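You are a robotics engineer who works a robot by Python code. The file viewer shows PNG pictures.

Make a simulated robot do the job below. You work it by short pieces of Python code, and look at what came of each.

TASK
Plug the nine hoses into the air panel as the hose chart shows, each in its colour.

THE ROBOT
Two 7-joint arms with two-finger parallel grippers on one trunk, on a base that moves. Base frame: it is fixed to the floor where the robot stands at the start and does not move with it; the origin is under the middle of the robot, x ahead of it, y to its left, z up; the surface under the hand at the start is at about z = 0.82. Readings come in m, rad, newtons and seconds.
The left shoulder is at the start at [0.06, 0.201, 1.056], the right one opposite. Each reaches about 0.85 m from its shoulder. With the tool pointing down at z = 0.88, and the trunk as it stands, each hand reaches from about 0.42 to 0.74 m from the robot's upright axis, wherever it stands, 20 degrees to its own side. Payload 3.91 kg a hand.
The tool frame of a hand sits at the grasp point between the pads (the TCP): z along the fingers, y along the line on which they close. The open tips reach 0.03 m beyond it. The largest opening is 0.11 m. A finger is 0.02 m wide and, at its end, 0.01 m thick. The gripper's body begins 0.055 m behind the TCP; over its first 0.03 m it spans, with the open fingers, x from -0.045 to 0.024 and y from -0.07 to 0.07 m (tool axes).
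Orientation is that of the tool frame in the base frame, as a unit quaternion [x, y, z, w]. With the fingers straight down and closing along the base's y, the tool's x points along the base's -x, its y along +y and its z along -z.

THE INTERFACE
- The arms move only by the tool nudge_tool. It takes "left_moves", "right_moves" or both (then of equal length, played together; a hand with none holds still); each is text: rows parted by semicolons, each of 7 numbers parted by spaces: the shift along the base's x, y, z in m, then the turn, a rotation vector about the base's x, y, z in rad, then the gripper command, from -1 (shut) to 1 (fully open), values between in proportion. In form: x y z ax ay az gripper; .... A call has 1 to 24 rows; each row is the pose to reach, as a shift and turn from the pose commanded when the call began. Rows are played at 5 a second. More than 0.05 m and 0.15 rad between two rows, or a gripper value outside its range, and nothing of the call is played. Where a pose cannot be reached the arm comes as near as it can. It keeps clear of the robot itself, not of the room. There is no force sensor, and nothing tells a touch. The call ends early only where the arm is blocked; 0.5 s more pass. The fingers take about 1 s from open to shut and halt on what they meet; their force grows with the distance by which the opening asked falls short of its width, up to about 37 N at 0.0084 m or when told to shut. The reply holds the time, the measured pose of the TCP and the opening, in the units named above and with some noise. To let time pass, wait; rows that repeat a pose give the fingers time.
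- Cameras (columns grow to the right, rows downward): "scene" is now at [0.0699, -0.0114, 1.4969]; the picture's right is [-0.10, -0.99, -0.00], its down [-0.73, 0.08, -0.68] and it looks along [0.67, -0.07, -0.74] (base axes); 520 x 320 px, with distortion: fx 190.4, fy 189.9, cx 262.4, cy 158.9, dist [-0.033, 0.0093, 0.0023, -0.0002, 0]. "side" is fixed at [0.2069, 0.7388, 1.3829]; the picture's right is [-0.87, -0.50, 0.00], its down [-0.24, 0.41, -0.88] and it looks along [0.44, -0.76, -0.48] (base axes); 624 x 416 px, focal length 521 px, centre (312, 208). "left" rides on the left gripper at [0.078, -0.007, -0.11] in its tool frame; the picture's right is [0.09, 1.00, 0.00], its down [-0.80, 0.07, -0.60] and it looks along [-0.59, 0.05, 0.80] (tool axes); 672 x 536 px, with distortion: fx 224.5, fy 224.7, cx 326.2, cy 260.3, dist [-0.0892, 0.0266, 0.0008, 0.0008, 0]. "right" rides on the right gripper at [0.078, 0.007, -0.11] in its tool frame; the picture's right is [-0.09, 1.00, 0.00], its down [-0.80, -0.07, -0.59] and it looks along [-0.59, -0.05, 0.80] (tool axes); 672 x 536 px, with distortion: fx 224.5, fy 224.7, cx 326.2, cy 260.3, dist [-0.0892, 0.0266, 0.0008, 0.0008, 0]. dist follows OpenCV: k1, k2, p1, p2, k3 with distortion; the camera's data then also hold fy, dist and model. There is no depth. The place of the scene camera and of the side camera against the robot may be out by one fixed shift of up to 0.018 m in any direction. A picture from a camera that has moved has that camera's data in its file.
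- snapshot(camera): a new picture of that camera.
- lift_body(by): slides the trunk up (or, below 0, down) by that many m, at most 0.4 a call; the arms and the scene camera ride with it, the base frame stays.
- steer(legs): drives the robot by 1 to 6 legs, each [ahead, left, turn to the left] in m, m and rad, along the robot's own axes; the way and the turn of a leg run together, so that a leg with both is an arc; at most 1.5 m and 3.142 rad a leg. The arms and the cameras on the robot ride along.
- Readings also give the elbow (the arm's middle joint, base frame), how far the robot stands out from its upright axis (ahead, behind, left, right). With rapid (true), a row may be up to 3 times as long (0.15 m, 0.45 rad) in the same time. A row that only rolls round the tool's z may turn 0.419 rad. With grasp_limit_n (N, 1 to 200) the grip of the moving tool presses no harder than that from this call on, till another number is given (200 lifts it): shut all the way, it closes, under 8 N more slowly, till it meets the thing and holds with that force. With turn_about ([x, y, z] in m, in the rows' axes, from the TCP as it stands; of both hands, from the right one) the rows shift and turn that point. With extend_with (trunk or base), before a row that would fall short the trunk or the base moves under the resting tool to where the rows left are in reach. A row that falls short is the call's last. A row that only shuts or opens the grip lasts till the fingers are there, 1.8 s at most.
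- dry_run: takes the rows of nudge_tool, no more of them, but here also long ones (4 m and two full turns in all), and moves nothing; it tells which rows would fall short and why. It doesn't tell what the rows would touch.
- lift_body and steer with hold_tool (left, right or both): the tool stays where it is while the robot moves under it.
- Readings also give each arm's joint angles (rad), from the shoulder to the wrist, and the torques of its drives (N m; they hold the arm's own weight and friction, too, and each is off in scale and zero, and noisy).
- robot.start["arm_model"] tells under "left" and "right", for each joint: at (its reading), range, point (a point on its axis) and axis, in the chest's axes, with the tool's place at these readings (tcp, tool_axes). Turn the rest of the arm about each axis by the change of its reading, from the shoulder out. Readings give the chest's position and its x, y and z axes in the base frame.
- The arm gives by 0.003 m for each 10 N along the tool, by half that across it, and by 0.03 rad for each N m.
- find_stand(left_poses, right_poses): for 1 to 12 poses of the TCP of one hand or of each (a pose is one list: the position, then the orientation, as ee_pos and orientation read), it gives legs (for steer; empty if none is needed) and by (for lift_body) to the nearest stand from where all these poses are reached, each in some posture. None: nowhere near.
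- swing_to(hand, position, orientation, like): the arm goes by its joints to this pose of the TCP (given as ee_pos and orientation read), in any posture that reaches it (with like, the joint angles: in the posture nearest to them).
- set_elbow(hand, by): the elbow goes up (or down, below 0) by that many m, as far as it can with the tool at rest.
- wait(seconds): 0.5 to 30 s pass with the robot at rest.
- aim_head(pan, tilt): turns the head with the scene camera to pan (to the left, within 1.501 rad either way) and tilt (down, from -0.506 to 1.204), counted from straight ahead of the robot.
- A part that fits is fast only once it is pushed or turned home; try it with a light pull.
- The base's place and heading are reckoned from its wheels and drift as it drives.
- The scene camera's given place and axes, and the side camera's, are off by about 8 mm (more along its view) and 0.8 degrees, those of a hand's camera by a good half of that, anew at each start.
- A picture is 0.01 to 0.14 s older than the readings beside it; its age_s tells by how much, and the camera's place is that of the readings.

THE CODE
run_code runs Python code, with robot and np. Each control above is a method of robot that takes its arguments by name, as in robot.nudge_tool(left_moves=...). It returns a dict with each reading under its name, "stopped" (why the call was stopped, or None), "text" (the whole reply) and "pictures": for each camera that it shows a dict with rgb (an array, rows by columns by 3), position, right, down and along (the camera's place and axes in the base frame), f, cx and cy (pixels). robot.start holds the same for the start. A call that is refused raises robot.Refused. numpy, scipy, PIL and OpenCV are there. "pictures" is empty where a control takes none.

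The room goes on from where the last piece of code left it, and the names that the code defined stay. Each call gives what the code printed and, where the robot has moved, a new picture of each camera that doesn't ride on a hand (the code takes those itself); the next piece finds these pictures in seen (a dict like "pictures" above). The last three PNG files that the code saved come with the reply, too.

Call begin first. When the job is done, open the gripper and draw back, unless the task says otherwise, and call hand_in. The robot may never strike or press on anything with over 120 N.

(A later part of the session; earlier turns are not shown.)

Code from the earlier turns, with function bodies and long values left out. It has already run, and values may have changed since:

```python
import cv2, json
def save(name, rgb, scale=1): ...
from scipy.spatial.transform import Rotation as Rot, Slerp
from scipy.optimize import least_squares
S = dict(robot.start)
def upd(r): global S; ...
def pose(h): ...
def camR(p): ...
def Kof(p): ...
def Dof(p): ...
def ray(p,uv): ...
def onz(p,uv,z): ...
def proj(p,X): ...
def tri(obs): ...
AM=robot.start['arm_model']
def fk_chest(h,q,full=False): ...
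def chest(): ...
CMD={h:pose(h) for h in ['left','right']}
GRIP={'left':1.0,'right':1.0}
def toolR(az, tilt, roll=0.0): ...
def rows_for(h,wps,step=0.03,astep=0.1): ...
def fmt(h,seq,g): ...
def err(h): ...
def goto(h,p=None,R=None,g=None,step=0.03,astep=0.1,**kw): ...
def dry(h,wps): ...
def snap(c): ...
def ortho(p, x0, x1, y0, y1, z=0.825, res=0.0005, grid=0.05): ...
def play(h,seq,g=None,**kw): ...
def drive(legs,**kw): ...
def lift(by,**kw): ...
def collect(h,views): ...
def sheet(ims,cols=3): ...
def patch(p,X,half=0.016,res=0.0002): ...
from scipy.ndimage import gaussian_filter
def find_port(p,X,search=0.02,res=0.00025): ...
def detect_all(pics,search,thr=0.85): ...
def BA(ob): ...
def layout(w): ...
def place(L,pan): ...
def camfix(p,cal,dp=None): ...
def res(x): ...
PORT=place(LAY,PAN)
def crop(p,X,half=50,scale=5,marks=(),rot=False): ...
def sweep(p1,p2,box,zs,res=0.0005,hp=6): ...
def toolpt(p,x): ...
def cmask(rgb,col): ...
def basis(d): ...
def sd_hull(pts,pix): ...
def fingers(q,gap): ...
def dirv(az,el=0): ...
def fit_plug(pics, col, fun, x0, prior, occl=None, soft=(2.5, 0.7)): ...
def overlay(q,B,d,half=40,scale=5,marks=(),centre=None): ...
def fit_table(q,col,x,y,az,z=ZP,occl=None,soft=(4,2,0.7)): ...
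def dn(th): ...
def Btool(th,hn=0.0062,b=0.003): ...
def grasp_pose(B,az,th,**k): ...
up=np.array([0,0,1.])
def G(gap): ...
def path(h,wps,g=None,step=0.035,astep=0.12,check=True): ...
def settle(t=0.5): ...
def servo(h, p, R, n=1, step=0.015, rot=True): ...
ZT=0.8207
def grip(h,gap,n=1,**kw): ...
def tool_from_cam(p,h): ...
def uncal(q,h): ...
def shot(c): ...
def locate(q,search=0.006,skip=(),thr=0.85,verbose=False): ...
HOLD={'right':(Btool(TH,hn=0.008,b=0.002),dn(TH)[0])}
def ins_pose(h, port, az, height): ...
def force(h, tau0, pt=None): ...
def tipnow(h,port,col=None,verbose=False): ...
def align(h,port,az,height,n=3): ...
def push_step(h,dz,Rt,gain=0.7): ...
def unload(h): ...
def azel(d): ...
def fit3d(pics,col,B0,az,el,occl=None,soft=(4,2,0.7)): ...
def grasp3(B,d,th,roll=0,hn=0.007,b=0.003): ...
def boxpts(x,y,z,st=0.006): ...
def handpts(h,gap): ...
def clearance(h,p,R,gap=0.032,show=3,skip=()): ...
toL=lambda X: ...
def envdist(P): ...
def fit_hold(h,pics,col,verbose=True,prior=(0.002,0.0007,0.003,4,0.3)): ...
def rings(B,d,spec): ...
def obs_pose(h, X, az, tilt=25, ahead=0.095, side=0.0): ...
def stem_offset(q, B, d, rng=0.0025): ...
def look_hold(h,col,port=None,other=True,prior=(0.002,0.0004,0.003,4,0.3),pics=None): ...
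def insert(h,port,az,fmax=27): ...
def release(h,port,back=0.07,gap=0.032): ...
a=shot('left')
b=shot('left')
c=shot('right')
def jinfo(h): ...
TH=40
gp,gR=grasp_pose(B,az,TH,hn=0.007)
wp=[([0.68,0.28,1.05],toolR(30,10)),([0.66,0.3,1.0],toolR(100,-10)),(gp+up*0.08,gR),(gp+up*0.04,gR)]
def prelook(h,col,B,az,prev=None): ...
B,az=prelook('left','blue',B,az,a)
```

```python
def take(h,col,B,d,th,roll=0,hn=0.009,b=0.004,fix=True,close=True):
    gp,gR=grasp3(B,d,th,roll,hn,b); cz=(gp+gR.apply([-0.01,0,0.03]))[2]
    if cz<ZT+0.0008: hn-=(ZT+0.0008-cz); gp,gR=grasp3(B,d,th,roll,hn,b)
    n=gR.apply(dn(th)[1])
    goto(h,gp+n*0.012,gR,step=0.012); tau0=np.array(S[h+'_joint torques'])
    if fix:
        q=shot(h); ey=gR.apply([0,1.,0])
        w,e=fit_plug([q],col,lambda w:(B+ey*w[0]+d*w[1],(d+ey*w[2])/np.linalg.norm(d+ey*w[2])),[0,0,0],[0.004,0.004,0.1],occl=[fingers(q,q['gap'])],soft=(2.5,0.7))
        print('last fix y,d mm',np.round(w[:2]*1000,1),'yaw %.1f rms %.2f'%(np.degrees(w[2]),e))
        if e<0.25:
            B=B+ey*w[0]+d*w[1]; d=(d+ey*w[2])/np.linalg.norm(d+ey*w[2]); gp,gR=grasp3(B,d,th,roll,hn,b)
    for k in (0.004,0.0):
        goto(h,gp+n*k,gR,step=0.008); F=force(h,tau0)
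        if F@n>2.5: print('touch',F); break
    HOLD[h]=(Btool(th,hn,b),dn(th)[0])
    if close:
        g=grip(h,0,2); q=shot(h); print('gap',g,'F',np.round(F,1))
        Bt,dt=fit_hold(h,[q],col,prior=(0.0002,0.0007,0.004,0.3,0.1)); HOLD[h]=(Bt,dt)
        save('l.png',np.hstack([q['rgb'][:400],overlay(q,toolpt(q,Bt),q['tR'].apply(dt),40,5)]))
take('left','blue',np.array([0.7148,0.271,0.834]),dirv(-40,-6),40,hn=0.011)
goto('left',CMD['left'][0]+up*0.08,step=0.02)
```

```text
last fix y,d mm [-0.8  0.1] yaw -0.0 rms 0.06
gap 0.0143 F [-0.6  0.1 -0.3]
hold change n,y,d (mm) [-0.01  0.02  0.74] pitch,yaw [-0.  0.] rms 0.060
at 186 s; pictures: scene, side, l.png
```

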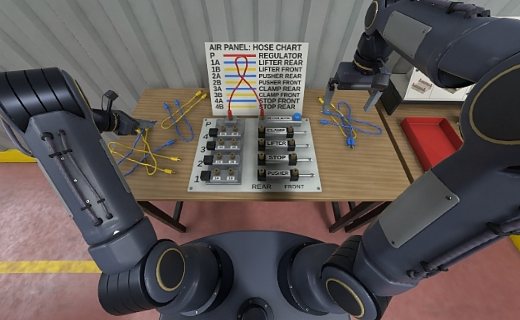

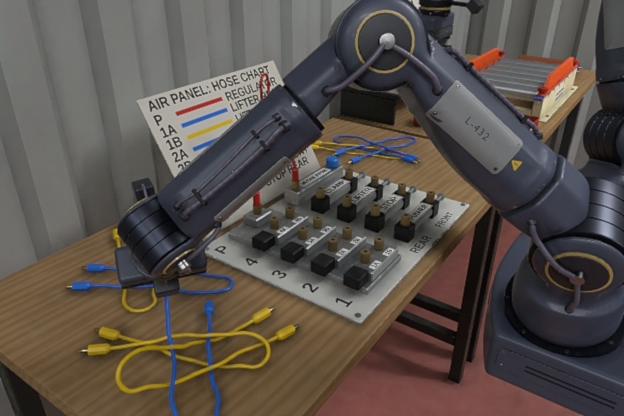

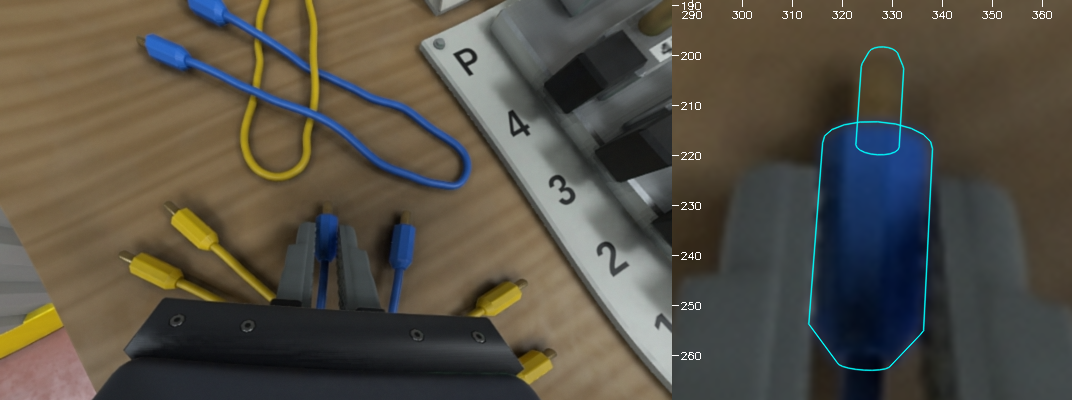

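```python
R0=CMD['left'][1]
wp=[([0.62,0.33,1.05],toolR(-30,60,180)),([0.56,0.34,1.2],toolR(-20,70,180))]
path('left',wp,step=0.02); settle(); jinfo('left')
s_=shot('side'); save('r.png',s_['rgb'],1.8)
```

```text
left q [0.079, -0.098, -0.799, 1.712, 1.049, 1.016, 1.382] elbow [0.1597, 0.2038, 1.3731]
at 192 s; pictures: scene, side, r.png
```

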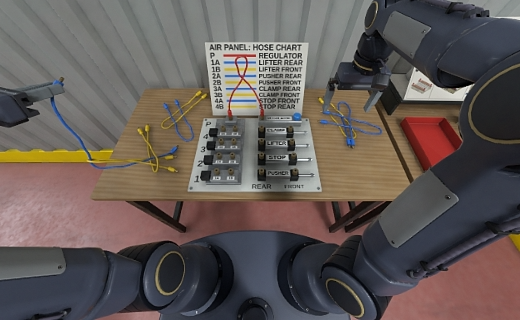

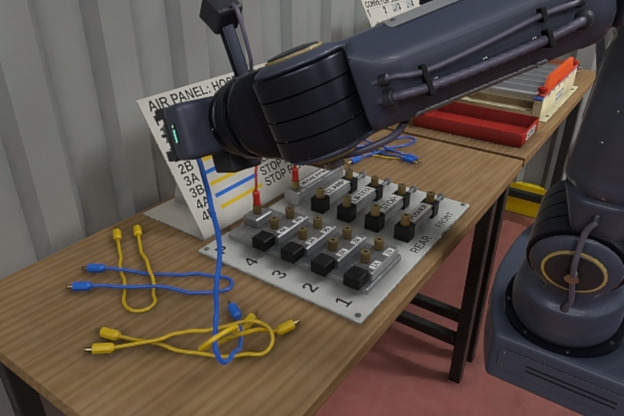

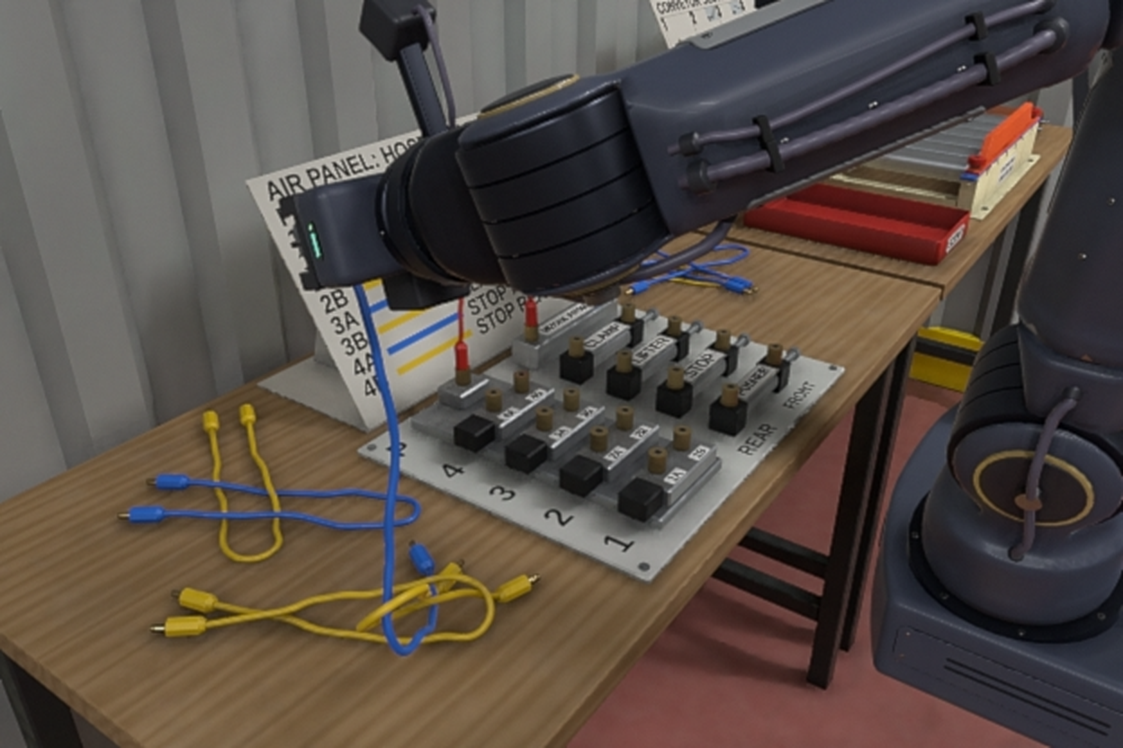

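```python
ims=[crop(shot('side'),[215,320],90,3)]
for p_ in ([0.50,0.38,1.22],[0.46,0.40,1.27],[0.45,0.40,1.33]):
    path('left',[(p_,toolR(-20,80,180))],step=0.015); settle(); ims.append(crop(shot('side'),[215,320],90,3))
save('r.png',sheet(ims,2)); jinfo('left'); print(S['left_finger_gap'])
```

```text
left q [0.175, -0.257, -0.901, 1.412, 1.035, 1.417, 1.593] elbow [0.1051, 0.1977, 1.3714]
0.0143
at 200 s; pictures: scene, side, r.png
```

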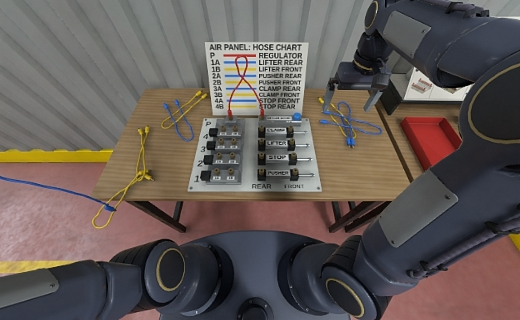

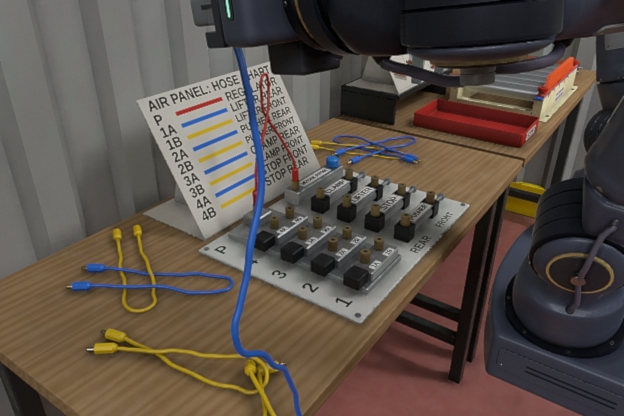

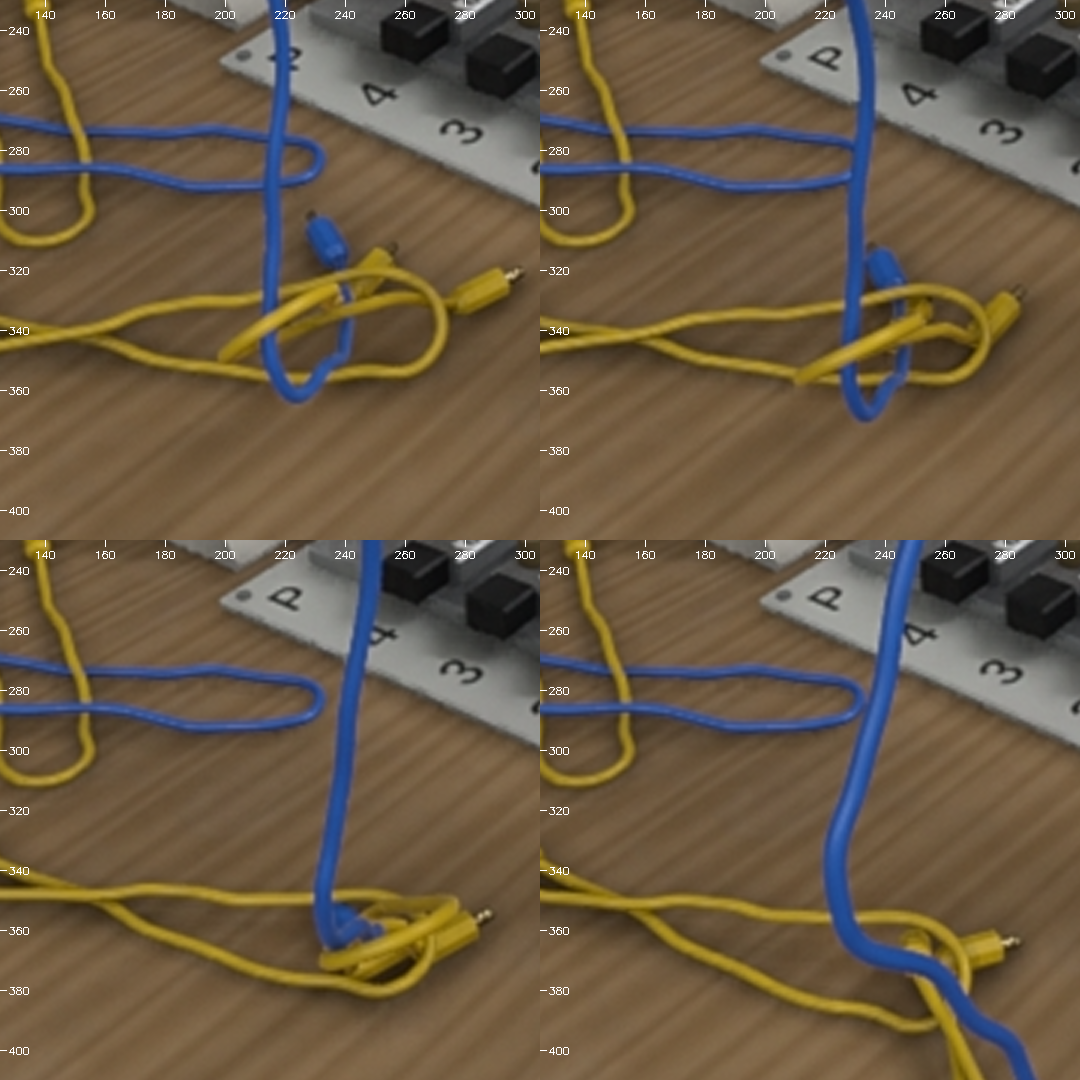

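```python
upd(robot.aim_head(pan=0.8,tilt=0.9)); sc=shot('scene'); save('sc.png',sc['rgb'],2.5)
ok=path('right',[([0.50,-0.15,1.15],toolR(40,10)),([0.45,0.12,1.03],toolR(80,30))]); settle(); a=shot('right'); save('r.png',a['rgb'][:340],2)
```

```text
at 211 s; pictures: scene, side, sc.png, r.png
```

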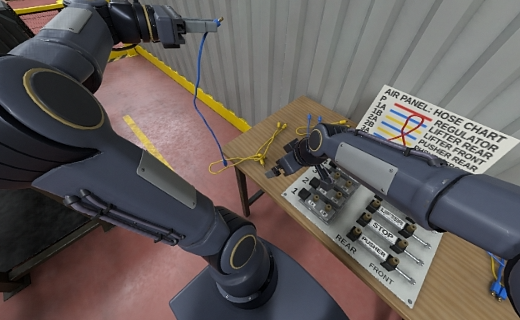

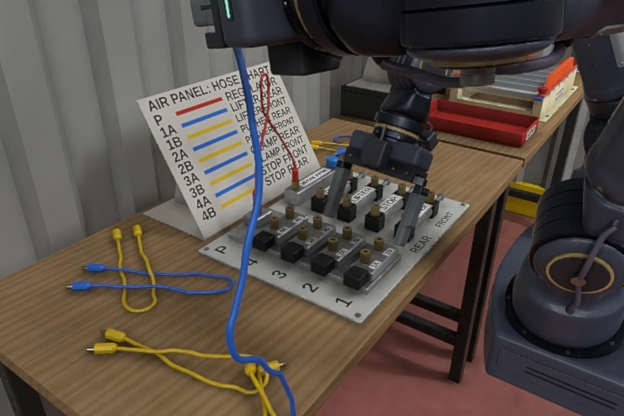

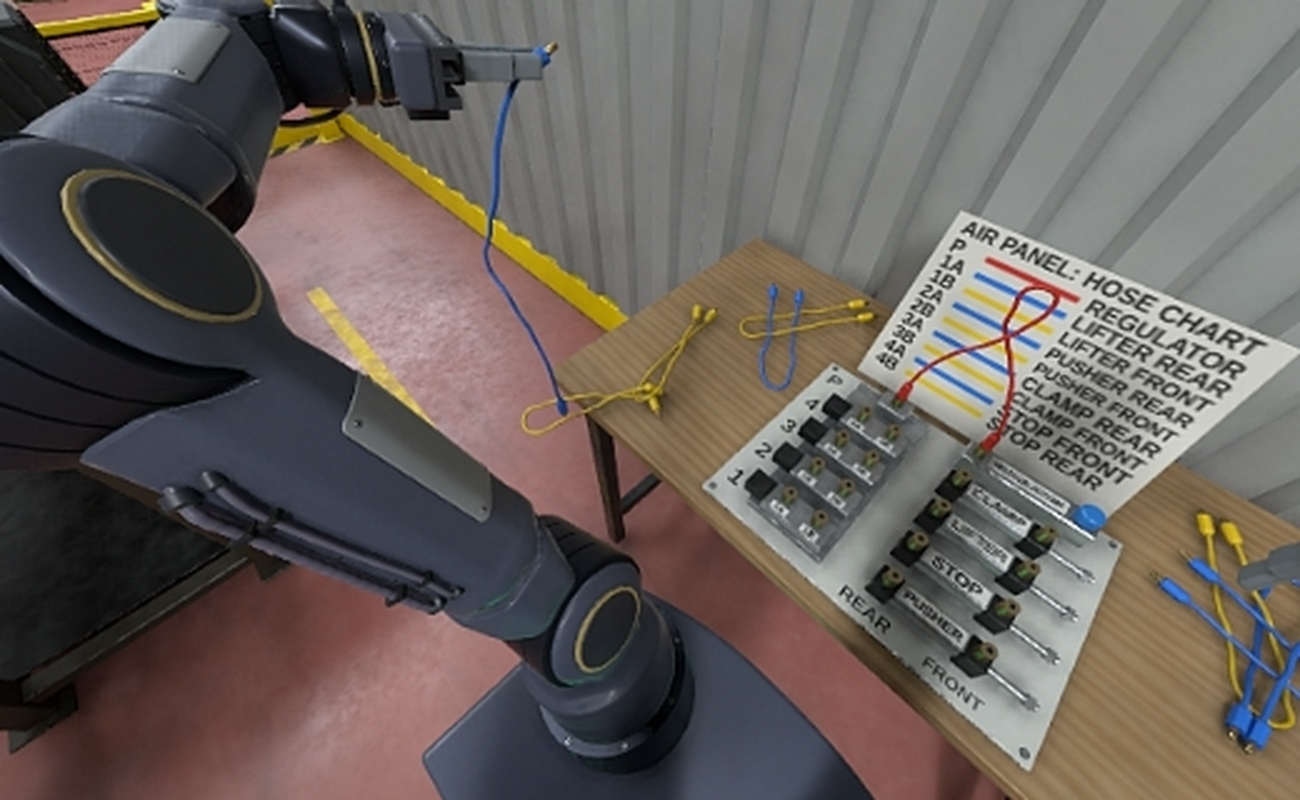

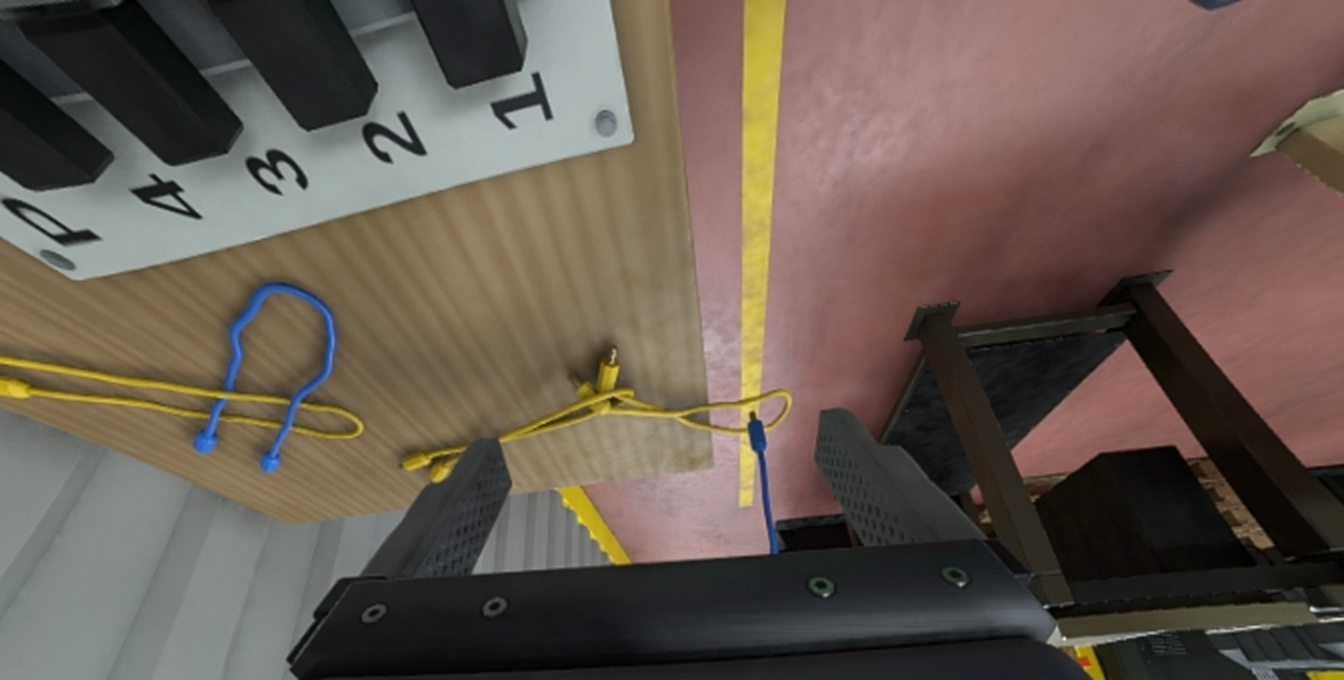

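```python
path('left',[([0.45,0.40,1.44],toolR(-25,85,180))],step=0.015); settle()
a=shot('right'); save('r.png',a['rgb'][:340],1.5)
path('right',[([0.45,0.0,1.03],toolR(60,40))])
path('left',[([0.53,0.2,1.46],toolR(-35,88,180))],step=0.015); settle(1.5); jinfo('left')
upd(robot.aim_head(pan=0.5,tilt=0.8))
a=shot('right'); sc=shot('scene'); s_=shot('side'); save('l.png',a['rgb'][:340],1.5)
```

```text
left q [0.084, -0.307, -0.23, 1.382, 0.895, 1.059, 1.991] elbow [0.0902, 0.1999, 1.3611]
at 223 s; pictures: scene, side, r.png, l.png
```

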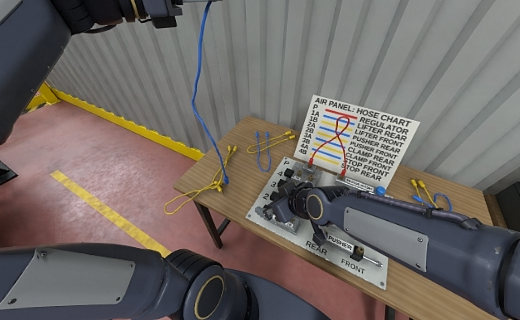

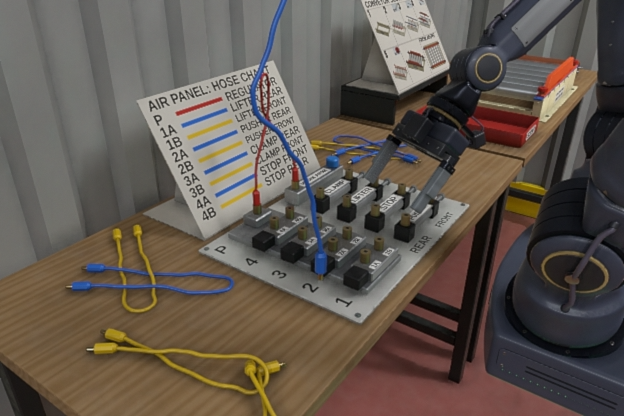

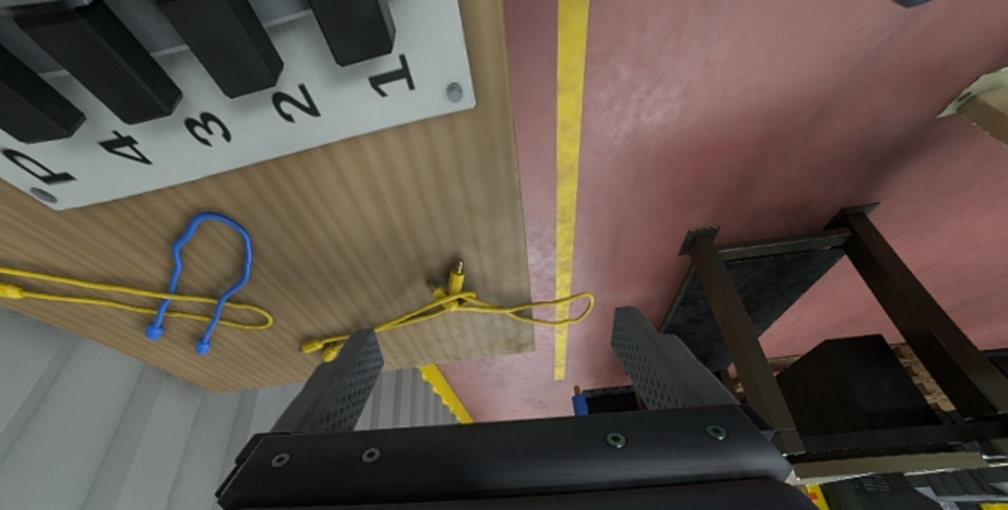

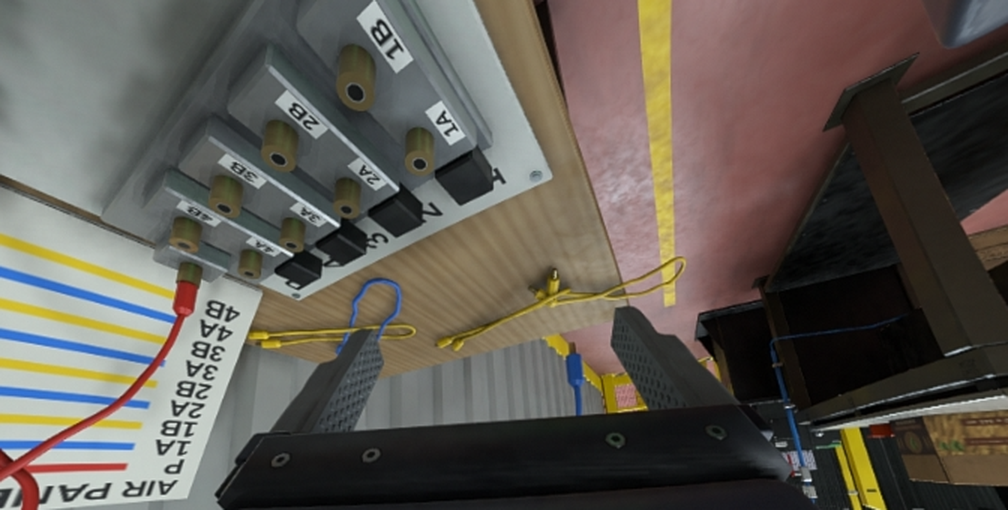

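```python
SP={'1A':(914,628),'1B':(948,599),'2A':(832,599),'2B':(868,571),'3A':(756,572),'3B':(793,546),'4A':(685,547),'4B':(724,521),'P':(643,512),'REG':(738,452),'CLAMP_R':(800,472),'LIFTER_R':(866,493),'STOP_R':(937,515),'PUSHER_R':(1014,539),'CLAMP_F':(873,427),'LIFTER_F':(937,444),'STOP_F':(1005,463),'PUSHER_F':(1075,483)}
SUV={k:(np.array(v)+0.5)/2.5-0.5 for k,v in SP.items()}
def cal_side():
    global SIDE
    s_=snap('side'); P=np.array([PORT[k] for k in SUV]); U=np.array(list(SUV.values()))
    f=lambda w: np.r_[((proj(camfix(s_,w),P)-U)/0.4).ravel(),w[:3]/0.02,w[3:]/0.02]
    r=least_squares(f,np.zeros(6),x_scale=0.001); SIDE=r.x; print('side',SIDE,(proj(camfix(s_,SIDE),P)-U).std())
cal_side()
def side(): return camfix(snap('side'),SIDE)
s_=side()
X,rs=tri([(a,(574/1.5,372/1.5)),(s_,(320.5,263))]); print(X,rs)
def pre_air(h,X,az,back=0.05,th=40):
    R=toolR(az,th); return np.array(X)-R.apply(Btool(th,0.009,0.004))-dirv(az)*back,R
pics=[]
for az_ in(85,35):
    p_,R_=pre_air('right',X,az_,0.05); print(clearance('right',p_,R_,0.11,1))
    if path('right',[(p_,R_)]): settle(); pics.append(shot('right'))
pics.append(side())
B,d=fit3d(pics,'blue',X,0,-89.0)
save('l.png',np.hstack([overlay(q,B,d,35,6) for q in pics]))
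```

```text
side [ 0.0159 -0.0038  0.009   0.0027  0.0039 -0.0034] 0.2339225856071515
[0.4824 0.2025 0.9789] [array([ 0.6, -0.6]), array([-0.5, -0.7])]
[(128.6, 'camera', '1A')]
[(116.6, 'finger', 'valves')]
plug [0.485  0.1959 0.9763] az -1.1 el -89.5 rms 0.144
at 229 s; pictures: scene, side, l.png
```

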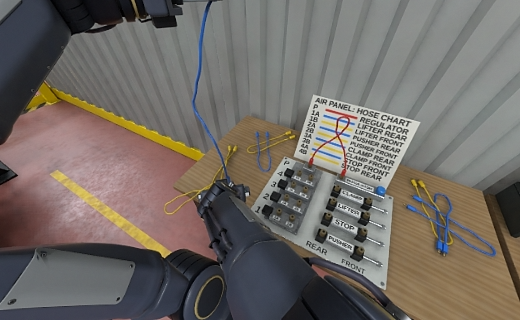

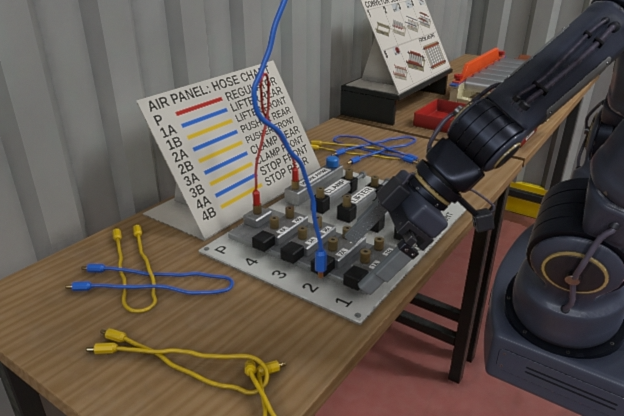

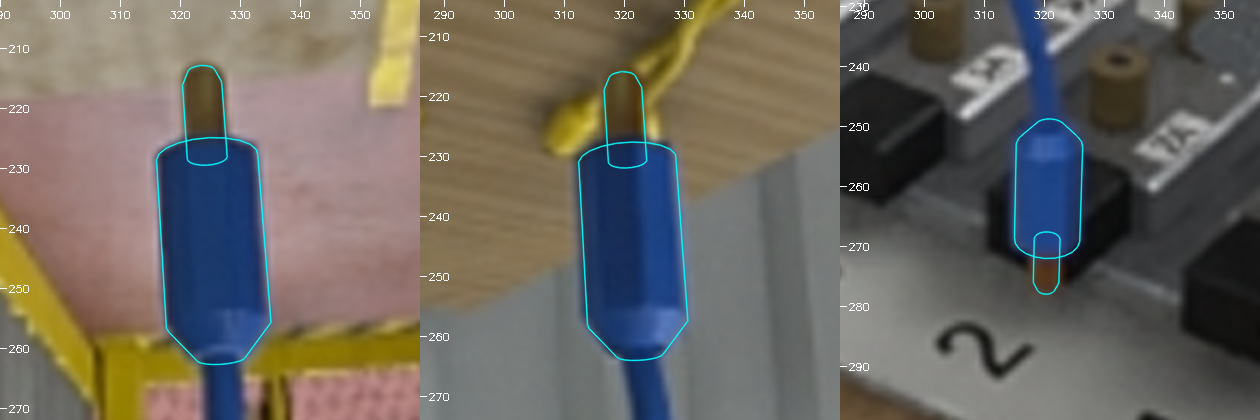

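```python
def fit3d(pics,col,B0,d0,occl=None,soft=(4,2,0.7),pp=0.01,pa=0.35):
    d0=np.array(d0,float); d0/=np.linalg.norm(d0); e1,e2=basis(d0)
    def fun(w):
        d=d0+e1*w[3]+e2*w[4]; return w[:3],d/np.linalg.norm(d)
    w,e=fit_plug(pics,col,fun,[*B0,0,0],[pp,pp,pp,pa,pa],occl=occl,soft=soft); B,d=fun(w)
    print('plug',B,'az %.1f el %.1f rms %.3f'%(*azel(d),e)); return B.copy(),d
path('right',[([0.45,0.05,1.03],toolR(35,40)),([0.48,-0.25,1.08],toolR(30,40))])
wp=[([0.58,0.28,1.40],toolR(-35,55,180)),([0.56,0.3,1.32],toolR(-45,20,180)),([0.54,0.3,1.29],toolR(70,0)),([0.54,0.3,1.29],toolR(10,10)),([0.56,0.28,1.28],toolR(-45,40))]
path('left',wp,step=0.02,astep=0.08); settle(1.5); jinfo('left')
sc=shot('scene'); save('sc.png',sc['rgb'],2)
```

```text
DRY left hand would fall short: row 3, 5 (row 3: joint 6 at its end (1 is at the shoulder); short by 0.022 m and 0.838 rad; another posture of the arm reaches the last pose; with extend_with the robot looks for a place from which the rows are in reach)
left q [0.084, -0.307, -0.23, 1.382, 0.895, 1.059, 1.991] elbow [0.0902, 0.1999, 1.3611]
at 234 s; pictures: scene, side, sc.png
```

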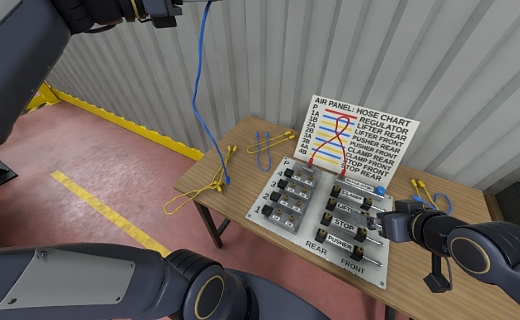

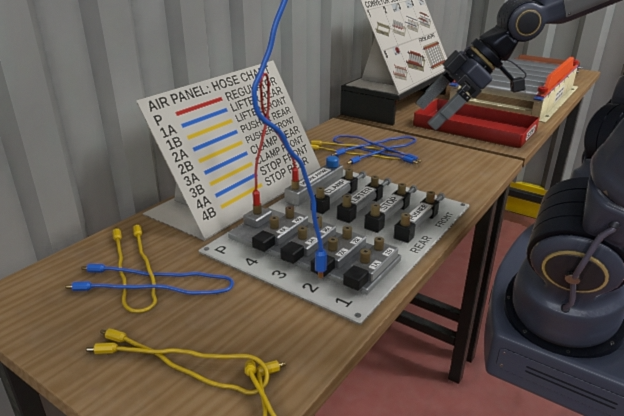

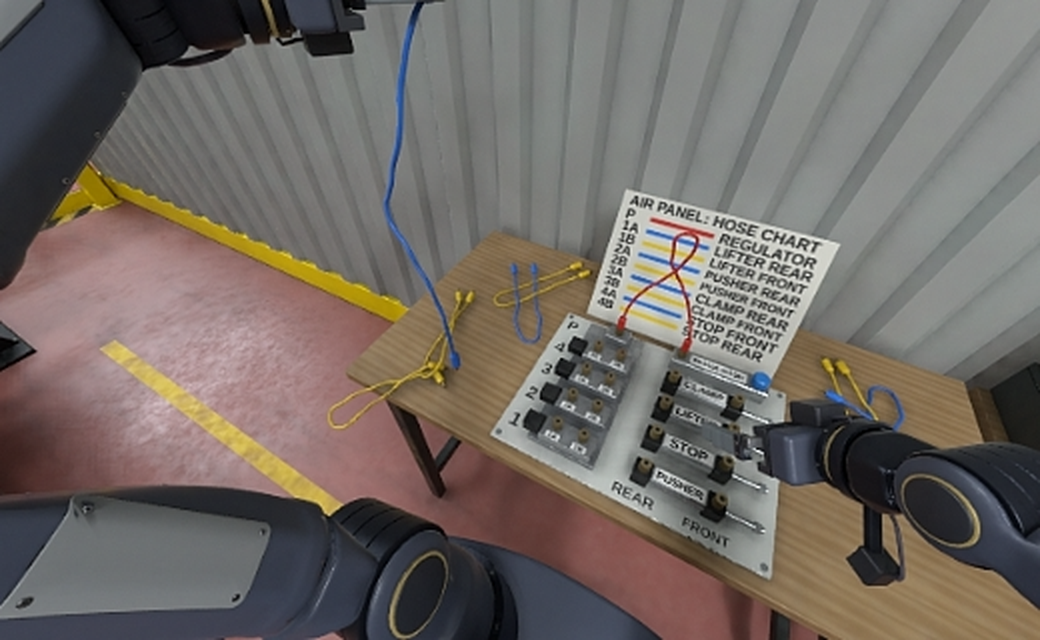

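```python
def ik(h,p,R,q0,iters=60,ch=None):
    cp,cR=chest() if ch is None else ch; pt=cR.T@(np.array(p)-cp); Rt=cR.T@R.as_matrix(); q=np.array(q0,float); lim=np.array(AM[h]['range'])
    for it in range(iters):
        tp,tR,pts,axs=fk_chest(h,q,True); e=np.r_[pt-tp,0.3*Rot.from_matrix(Rt@tR.T).as_rotvec()]
        J=np.r_[np.cross(axs,tp-pts).T,0.3*axs.T]
        lo=np.maximum(lim[:,0]+0.35-q,0); hi=np.maximum(q-lim[:,1]+0.35,0); z=0.3*(lo-hi)
        Jp=J.T@np.linalg.inv(J@J.T+1e-4*np.eye(6)); dq=Jp@e+(np.eye(7)-Jp@J)@z*(it<iters-10)
        dq*=min(1,0.3/max(np.abs(dq).max(),1e-9)); q=np.clip(q+dq,lim[:,0],lim[:,1])
        if np.linalg.norm(e)<2e-4 and np.abs(dq).max()<2e-3: break
    return q,np.linalg.norm(e),np.minimum(q-lim[:,0],lim[:,1]-q).min()
def sim(h,wps,q0=None,ch=None,start=None):
    q=S[h+'_joint angles'] if q0 is None else q0; pp,Rp=CMD[h] if start is None else start
    for p,R in wps:
        p=np.array(p,float); rv=(R*Rp.inv()).as_rotvec(); n=max(1,int(max(np.linalg.norm(p-pp)/0.05,np.linalg.norm(rv)/0.2))); em=0
        for i in range(1,n+1):
            q,e,m=ik(h,pp+(p-pp)*i/n,Rot.from_rotvec(rv*i/n)*Rp,q,25,ch); em=max(em,e)
        print(np.round(q,2),'err %.4f margin %.2f'%(em,m)); pp,Rp=p,R
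    return q
def fmt(h,seq,g):
    p0,R0=CMD[h]; out=[]; prev=np.zeros(3)
    for p,R in seq:
        rv=(R*R0.inv()).as_rotvec(); a=np.linalg.norm(rv)
        if a>1e-6:
            c=[rv/a*(a+2*np.pi*k) for k in(-1,0,1)]; rv=min(c,key=lambda v:np.linalg.norm(v-prev))
        prev=rv; out.append(' '.join('%.5f'%v for v in [*(p-p0),*rv,g]))
    return '; '.join(out)
def dry(h,wps):
    for k in (1,1.3,1.7,2.2,3,4,6,10,100):
        seq=rows_for(h,wps,0.06*k,0.2*k)
        if len(seq)<=24: break
    return robot.dry_run(**{h+'_moves':fmt(h,seq,GRIP[h])})['text']
sim('left',wp); print(dry('left',wp))
```

```text
[ 0.22  0.09 -0.33  0.78  0.59  1.62  2.15] err 0.0000 margin 0.39
[ 0.14  0.26 -0.36  0.63  0.12  1.97  1.98] err 0.0001 margin 0.03
[-0.04  0.25 -0.39  0.77 -0.26  2.    0.84] err 0.0208 margin 0.00
[-0.08  0.12 -0.36  0.95 -0.3   1.79 -0.14] err 0.0001 margin 0.21
[ 0.12  0.05 -0.45  1.11  0.4   1.6  -1.27] err 0.0001 margin 0.41
left hand would fall short: row 8, 9, 10 (row 8: joint 6 at its end (1 is at the shoulder); short by 0.003 m and 0.192 rad; another posture of the arm reaches the last pose; with extend_with the robot looks for a place from which the rows are in reach)
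at 234 s; pictures: scene, side
```

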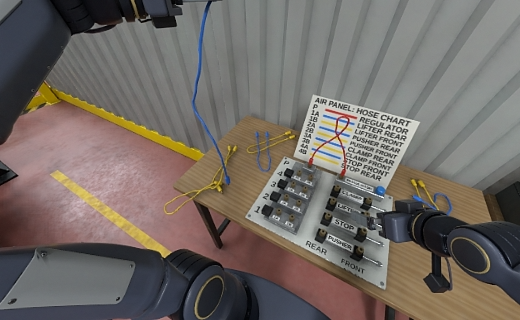

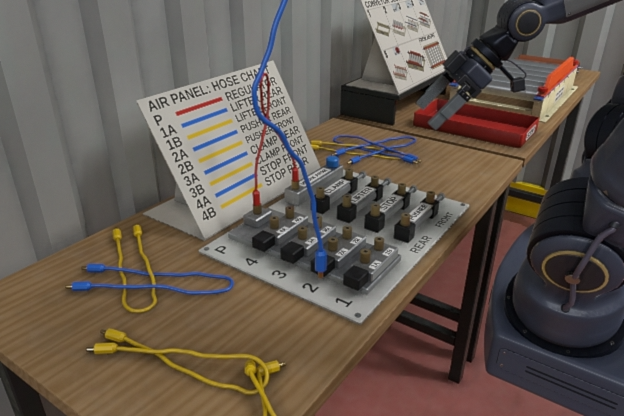

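```python
def leanR(yaw,lean,az=0): return Rot.from_rotvec(-np.radians(lean)*dirv(az+90))*toolR(yaw,0)
wp=[([0.58,0.28,1.40],toolR(-35,55,180)),([0.56,0.3,1.32],toolR(-30,28,180)),([0.55,0.3,1.29],leanR(70,20)),([0.55,0.3,1.29],leanR(10,22)),([0.56,0.28,1.28],toolR(-45,40))]
path('left',wp,step=0.02,astep=0.08); settle(1.5); jinfo('left')
sc=shot('scene'); save('sc.png',sc['rgb'],2)
```

```text
left q [0.19, 0.047, -0.375, 1.117, 0.393, 1.593, -1.269] elbow [0.2072, 0.2108, 1.3758]
at 252 s; pictures: scene, side, sc.png
```

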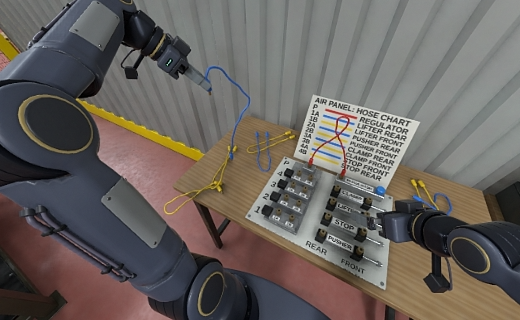

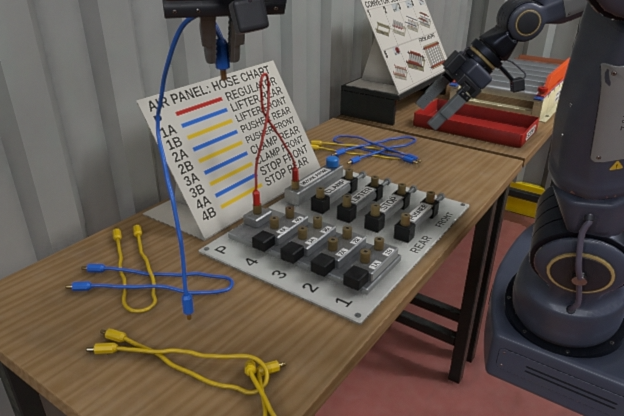

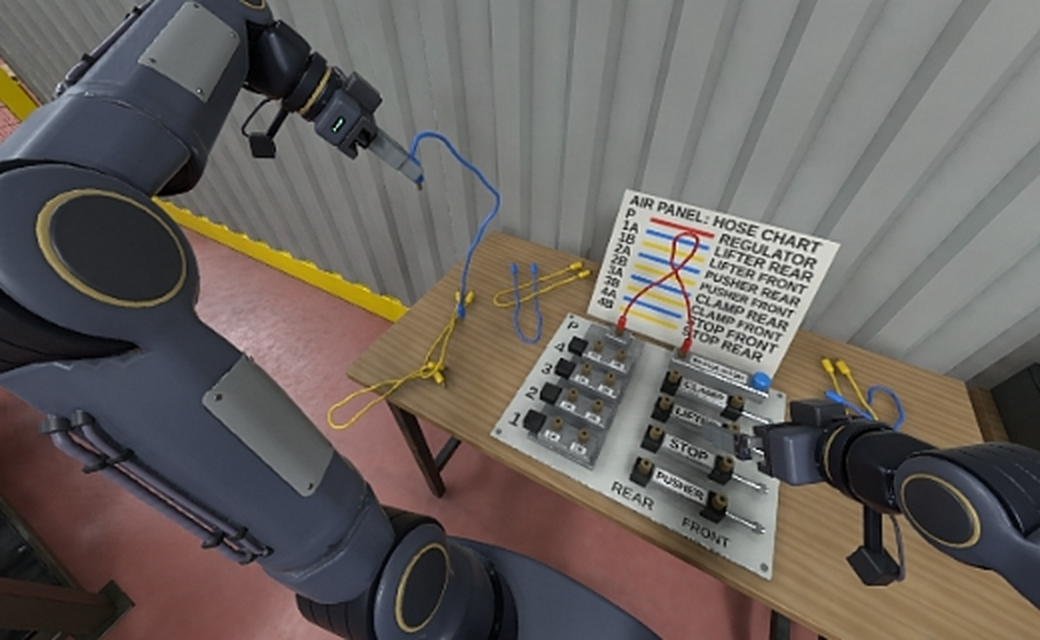

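```python
X,rs=tri([(sc,(230.5,156)),(side(),(188,304))]); print(X,rs)
tgt=np.array([0.58,0.16,0.97]); sh=tgt-X
path('left',[(CMD['left'][0]+sh,toolR(-45,40))],step=0.015); settle(1.5); print(CMD['left'][0])
pics=[]
for az_ in(80,30):
    p_,R_=pre_air('right',tgt,az_,0.07); print(clearance('right',p_,R_,0.11,1))
    if path('right',[(p_,R_)]): settle(); pics.append(shot('right'))
def blob_near(q,col,X,r=45):
    # centre of the thickest patch of this colour near X's picture
    c=proj(q,X)[0]; m=(cmask(q['rgb'],col)>0.5).astype(np.uint8); dt=cv2.distanceTransform(m,cv2.DIST_L2,5)
    yy,xx=np.mgrid[:m.shape[0],:m.shape[1]]; dt=gaussian_filter(dt,2)*(np.hypot(xx-c[0],yy-c[1])<r)
    w=np.maximum(dt-0.7*dt.max(),0); i,j=np.unravel_index(np.argmax(dt),dt.shape); w=w*(np.hypot(xx-j,yy-i)<20)
    return np.array([(w*xx).sum(),(w*yy).sum()])/w.sum()
X,rs=tri([(q,blob_near(q,'blue',tgt)) for q in pics]); print(X,rs)
B,d=fit3d(pics,'blue',X,[0,0,-1])
save('l.png',np.hstack([overlay(q,B,d,35,6) for q in pics]))
```

```text
[0.6432 0.3016 0.9141] [array([-0.2,  0.8]), array([-1.8, -1.9])]
[0.4968 0.1384 1.3359]
[(99.5, 'finger', 'valves')]
[(96.8, 'finger', '2A')]
[0.5907 0.1416 0.9498] [array([-0. ,  0.2]), array([-0. , -0.2])]
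plug [0.5908 0.1415 0.9484] az 160.7 el -88.9 rms 0.120
at 265 s; pictures: scene, side, l.png
```

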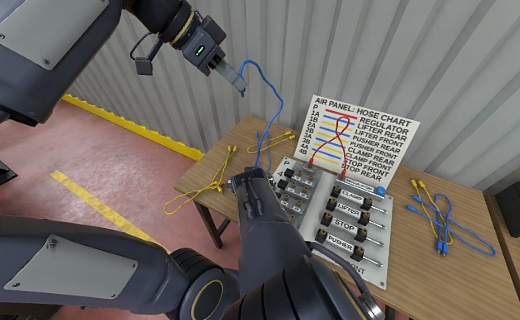

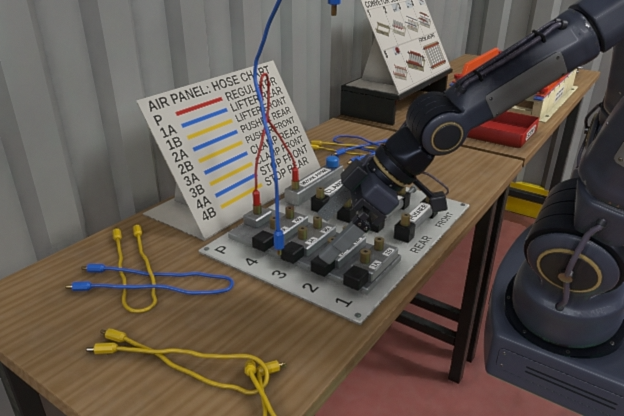

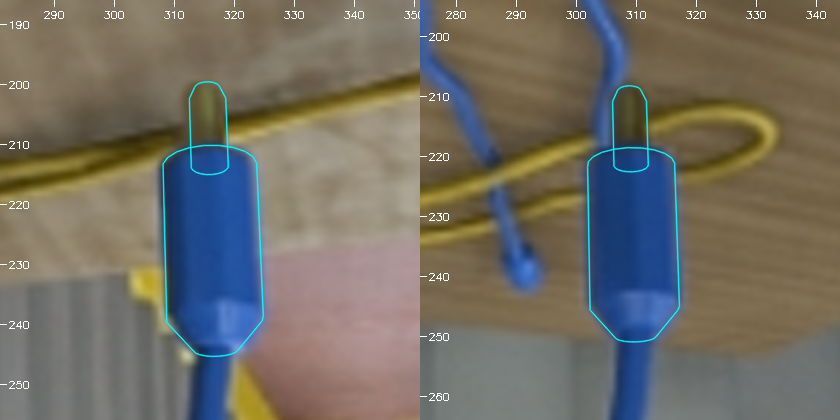

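```python
def grasp3(B,d,th,roll=0,hn=0.007,b=0.003,n0=None):
    n0=up if n0 is None else np.array(n0,float)
    n=n0-d*(d@n0); n/=np.linalg.norm(n); n=Rot.from_rotvec(d*np.radians(roll)).apply(n)
    dt,nt=dn(th); R=Rot.from_matrix(np.stack([d,n,np.cross(d,n)],1)@np.stack([dt,nt,np.cross(dt,nt)],1).T)
    return np.array(B)-R.apply(Btool(th,hn,b)),R
def take(h,col,B,d,th,roll=0,hn=0.009,b=0.004,fix=True,close=True,n0=None):
    gp,gR=grasp3(B,d,th,roll,hn,b,n0); cz=(gp+gR.apply([-0.01,0,0.03]))[2]
    if cz<ZT+0.0008: hn-=(ZT+0.0008-cz); gp,gR=grasp3(B,d,th,roll,hn,b,n0)
    n=gR.apply(dn(th)[1])
    if not goto(h,gp+n*0.012,gR,step=0.012): return False
    tau0=np.array(S[h+'_joint torques'])
    if fix:
        q=shot(h); ey=gR.apply([0,1.,0])
        w,e=fit_plug([q],col,lambda w:(B+ey*w[0]+d*w[1],(d+ey*w[2])/np.linalg.norm(d+ey*w[2])),[0,0,0],[0.004,0.004,0.1],occl=[fingers(q,q['gap'])],soft=(2.5,0.7))
        print('last fix y,d mm',np.round(w[:2]*1000,1),'yaw %.1f rms %.2f'%(np.degrees(w[2]),e))
        if e<0.25 and np.abs(w[:2]).max()<0.008:
            B=B+ey*w[0]+d*w[1]; d=(d+ey*w[2])/np.linalg.norm(d+ey*w[2]); gp,gR=grasp3(B,d,th,roll,hn,b,n0)
        else:
            save('l.png',np.hstack([q['rgb'][:400],overlay(q,B,d,40,5)])); print('poor fit, not closing'); return False
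    for k in (0.004,0.0):
        goto(h,gp+n*k,gR,step=0.008); F=force(h,tau0)
        if F@n>2.5: print('touch',F); break
    HOLD[h]=(Btool(th,hn,b),dn(th)[0])
    if close:
        g=grip(h,0,2); q=shot(h); print('gap',g,'F',np.round(F,1))
        Bt,dt=fit_hold(h,[q],col,prior=(0.0002,0.0007,0.004,0.3,0.1)); HOLD[h]=(Bt,dt)
        save('l.png',np.hstack([q['rgb'][:400],overlay(q,toolpt(q,Bt),q['tR'].apply(dt),40,5)]))
        return 0.013<g<0.0165
    return True
gp,gR=grasp3(B,d,40,0,0.009,0.004,-dirv(75)); print(clearance('right',gp-dirv(75)*0.04,gR,0.04))
path('right',[(gp-dirv(75)*0.04,gR)],g=G(0.04))
print(take('right','blue',B,d,40,n0=-dirv(75)))
```

```text
[(81.6, 'finger', 'valves'), (97.0, 'camera', '2B'), (100.8, 'camera', '1B')]
last fix y,d mm [-0.6  0.4] yaw -0.7 rms 0.09
gap 0.0138 F [ 0.4  1.  -0.8]
hold change n,y,d (mm) [ 0.02 -0.43  0.54] pitch,yaw [0. 0.] rms 0.089
True
at 270 s; pictures: scene, side, l.png
```

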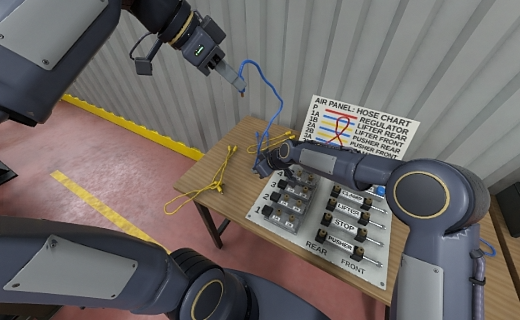

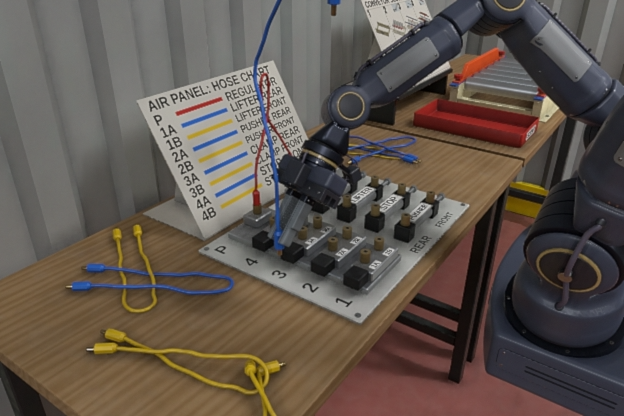

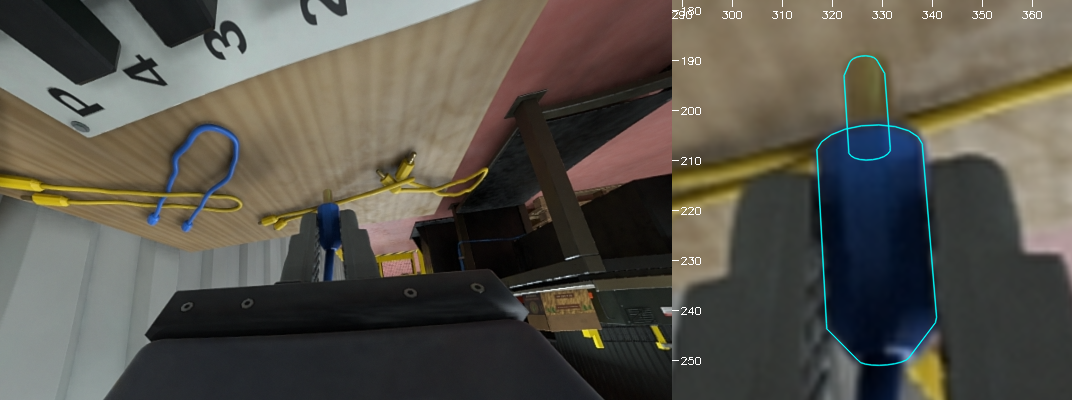

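```python
def path2(wl,wr,step=0.025,astep=0.09,check=True):
    seqs={'left':[],'right':[]}; cur=dict(CMD)
    for a_,b_ in zip(wl,wr):
        T={'left':a_ or cur['left'],'right':b_ or cur['right']}
        n=max(1,int(np.ceil(max(max(np.linalg.norm(np.array(T[h][0])-cur[h][0])/step,(T[h][1]*cur[h][1].inv()).magnitude()/astep) for h in T))))
        for h in T:
            p0,R0=cur[h]; p1=np.array(T[h][0],float); rv=(T[h][1]*R0.inv()).as_rotvec()
            seqs[h]+=[(p0+(p1-p0)*i/n,Rot.from_rotvec(rv*i/n)*R0) for i in range(1,n+1)]; cur[h]=(p1,T[h][1])
    N=len(seqs['left'])
    if check:
        idx=np.unique(np.round(np.linspace(0,N-1,min(N,24))).astype(int))
        t=robot.dry_run(**{h+'_moves':fmt(h,[seqs[h][i] for i in idx],GRIP[h]) for h in seqs})['text']
        if 'every row' not in t or 'short' in t: print('DRY',t); return False
    for i in range(0,N,16):
        r=upd(robot.nudge_tool(**{h+'_moves':fmt(h,seqs[h][i:i+16],GRIP[h]) for h in seqs}))
        odd=[l for l in r['text'].split('\n') if ('short' in l or 'out of reach' in l or 'block' in l or 'stopped' in l)]
        if r['stopped'] or odd:
            print('STOPPED',r['stopped'],odd)
            for h in seqs: CMD[h]=pose(h)
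            return False
        for h in seqs: CMD[h]=seqs[h][i:i+16][-1]
    return True
def hands_gap(pl=None,pr=None):
    from scipy.spatial import cKDTree
    pl=pl or CMD['left']; pr=pr or CMD['right']
    A=pl[0]+pl[1].apply(np.concatenate(list(handpts('left',0.11*(GRIP['left']+1)/2+0.014).values()))); B=pr[0]+pr[1].apply(np.concatenate(list(handpts('right',0.11*(GRIP['right']+1)/2+0.014).values())))
    return cKDTree(A).query(B)[0].min()
wl=[([0.52,0.15,1.22],toolR(-50,40)),ins_pose('left','3A',-50,0.10),ins_pose('left','3A',-50,0.02)]
wr=[([0.53,-0.03,1.03],toolR(60,40)),ins_pose('right',[0.62,-0.16,0.8826],45,0.07),ins_pose('right',[0.62,-0.16,0.8826],45,0.06)]
print([hands_gap(a_,b_) for a_,b_ in zip(wl,wr)])
path2(wl,wr); settle(); upd(robot.aim_head(pan=0,tilt=0.95))
Bt,dt,pics=look_hold('left','blue','3A'); save('r.png',np.hstack([q['rgb'][:340] for q in pics]))
```

```text
[np.float64(0.161078391543764), np.float64(0.09403720730964153), np.float64(0.09750172111203609)]
locate left ['1B', '2A', '2B', '3A', '3B', 'PUSHER_R', 'STOP_R'] dp [-0.  -0.4  0.2] [-0.02 -0.08  0.01] rms 0.10
locate right ['1B', '3A', '3B', '4A', '4B', 'STOP_R', 'LIFTER_R', 'CLAMP_R', 'CLAMP_F'] dp [ 0.5 -0.1 -0.7] [-0.05 -0.05 -0.07] rms 0.23
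hold change n,y,d (mm) [-2.08 -0.06  0.82] pitch,yaw [-3.  -0.1] rms 0.134
left stem offset n,y mm [-0.03 -0.5 ]
right stem offset n,y mm [-0.63  0.3 ]
tip-port [ 2.  -1.7 19.9] [ 0.0339 -0.0435 -0.9985]
at 278 s; pictures: scene, side, l.png, r.png
```

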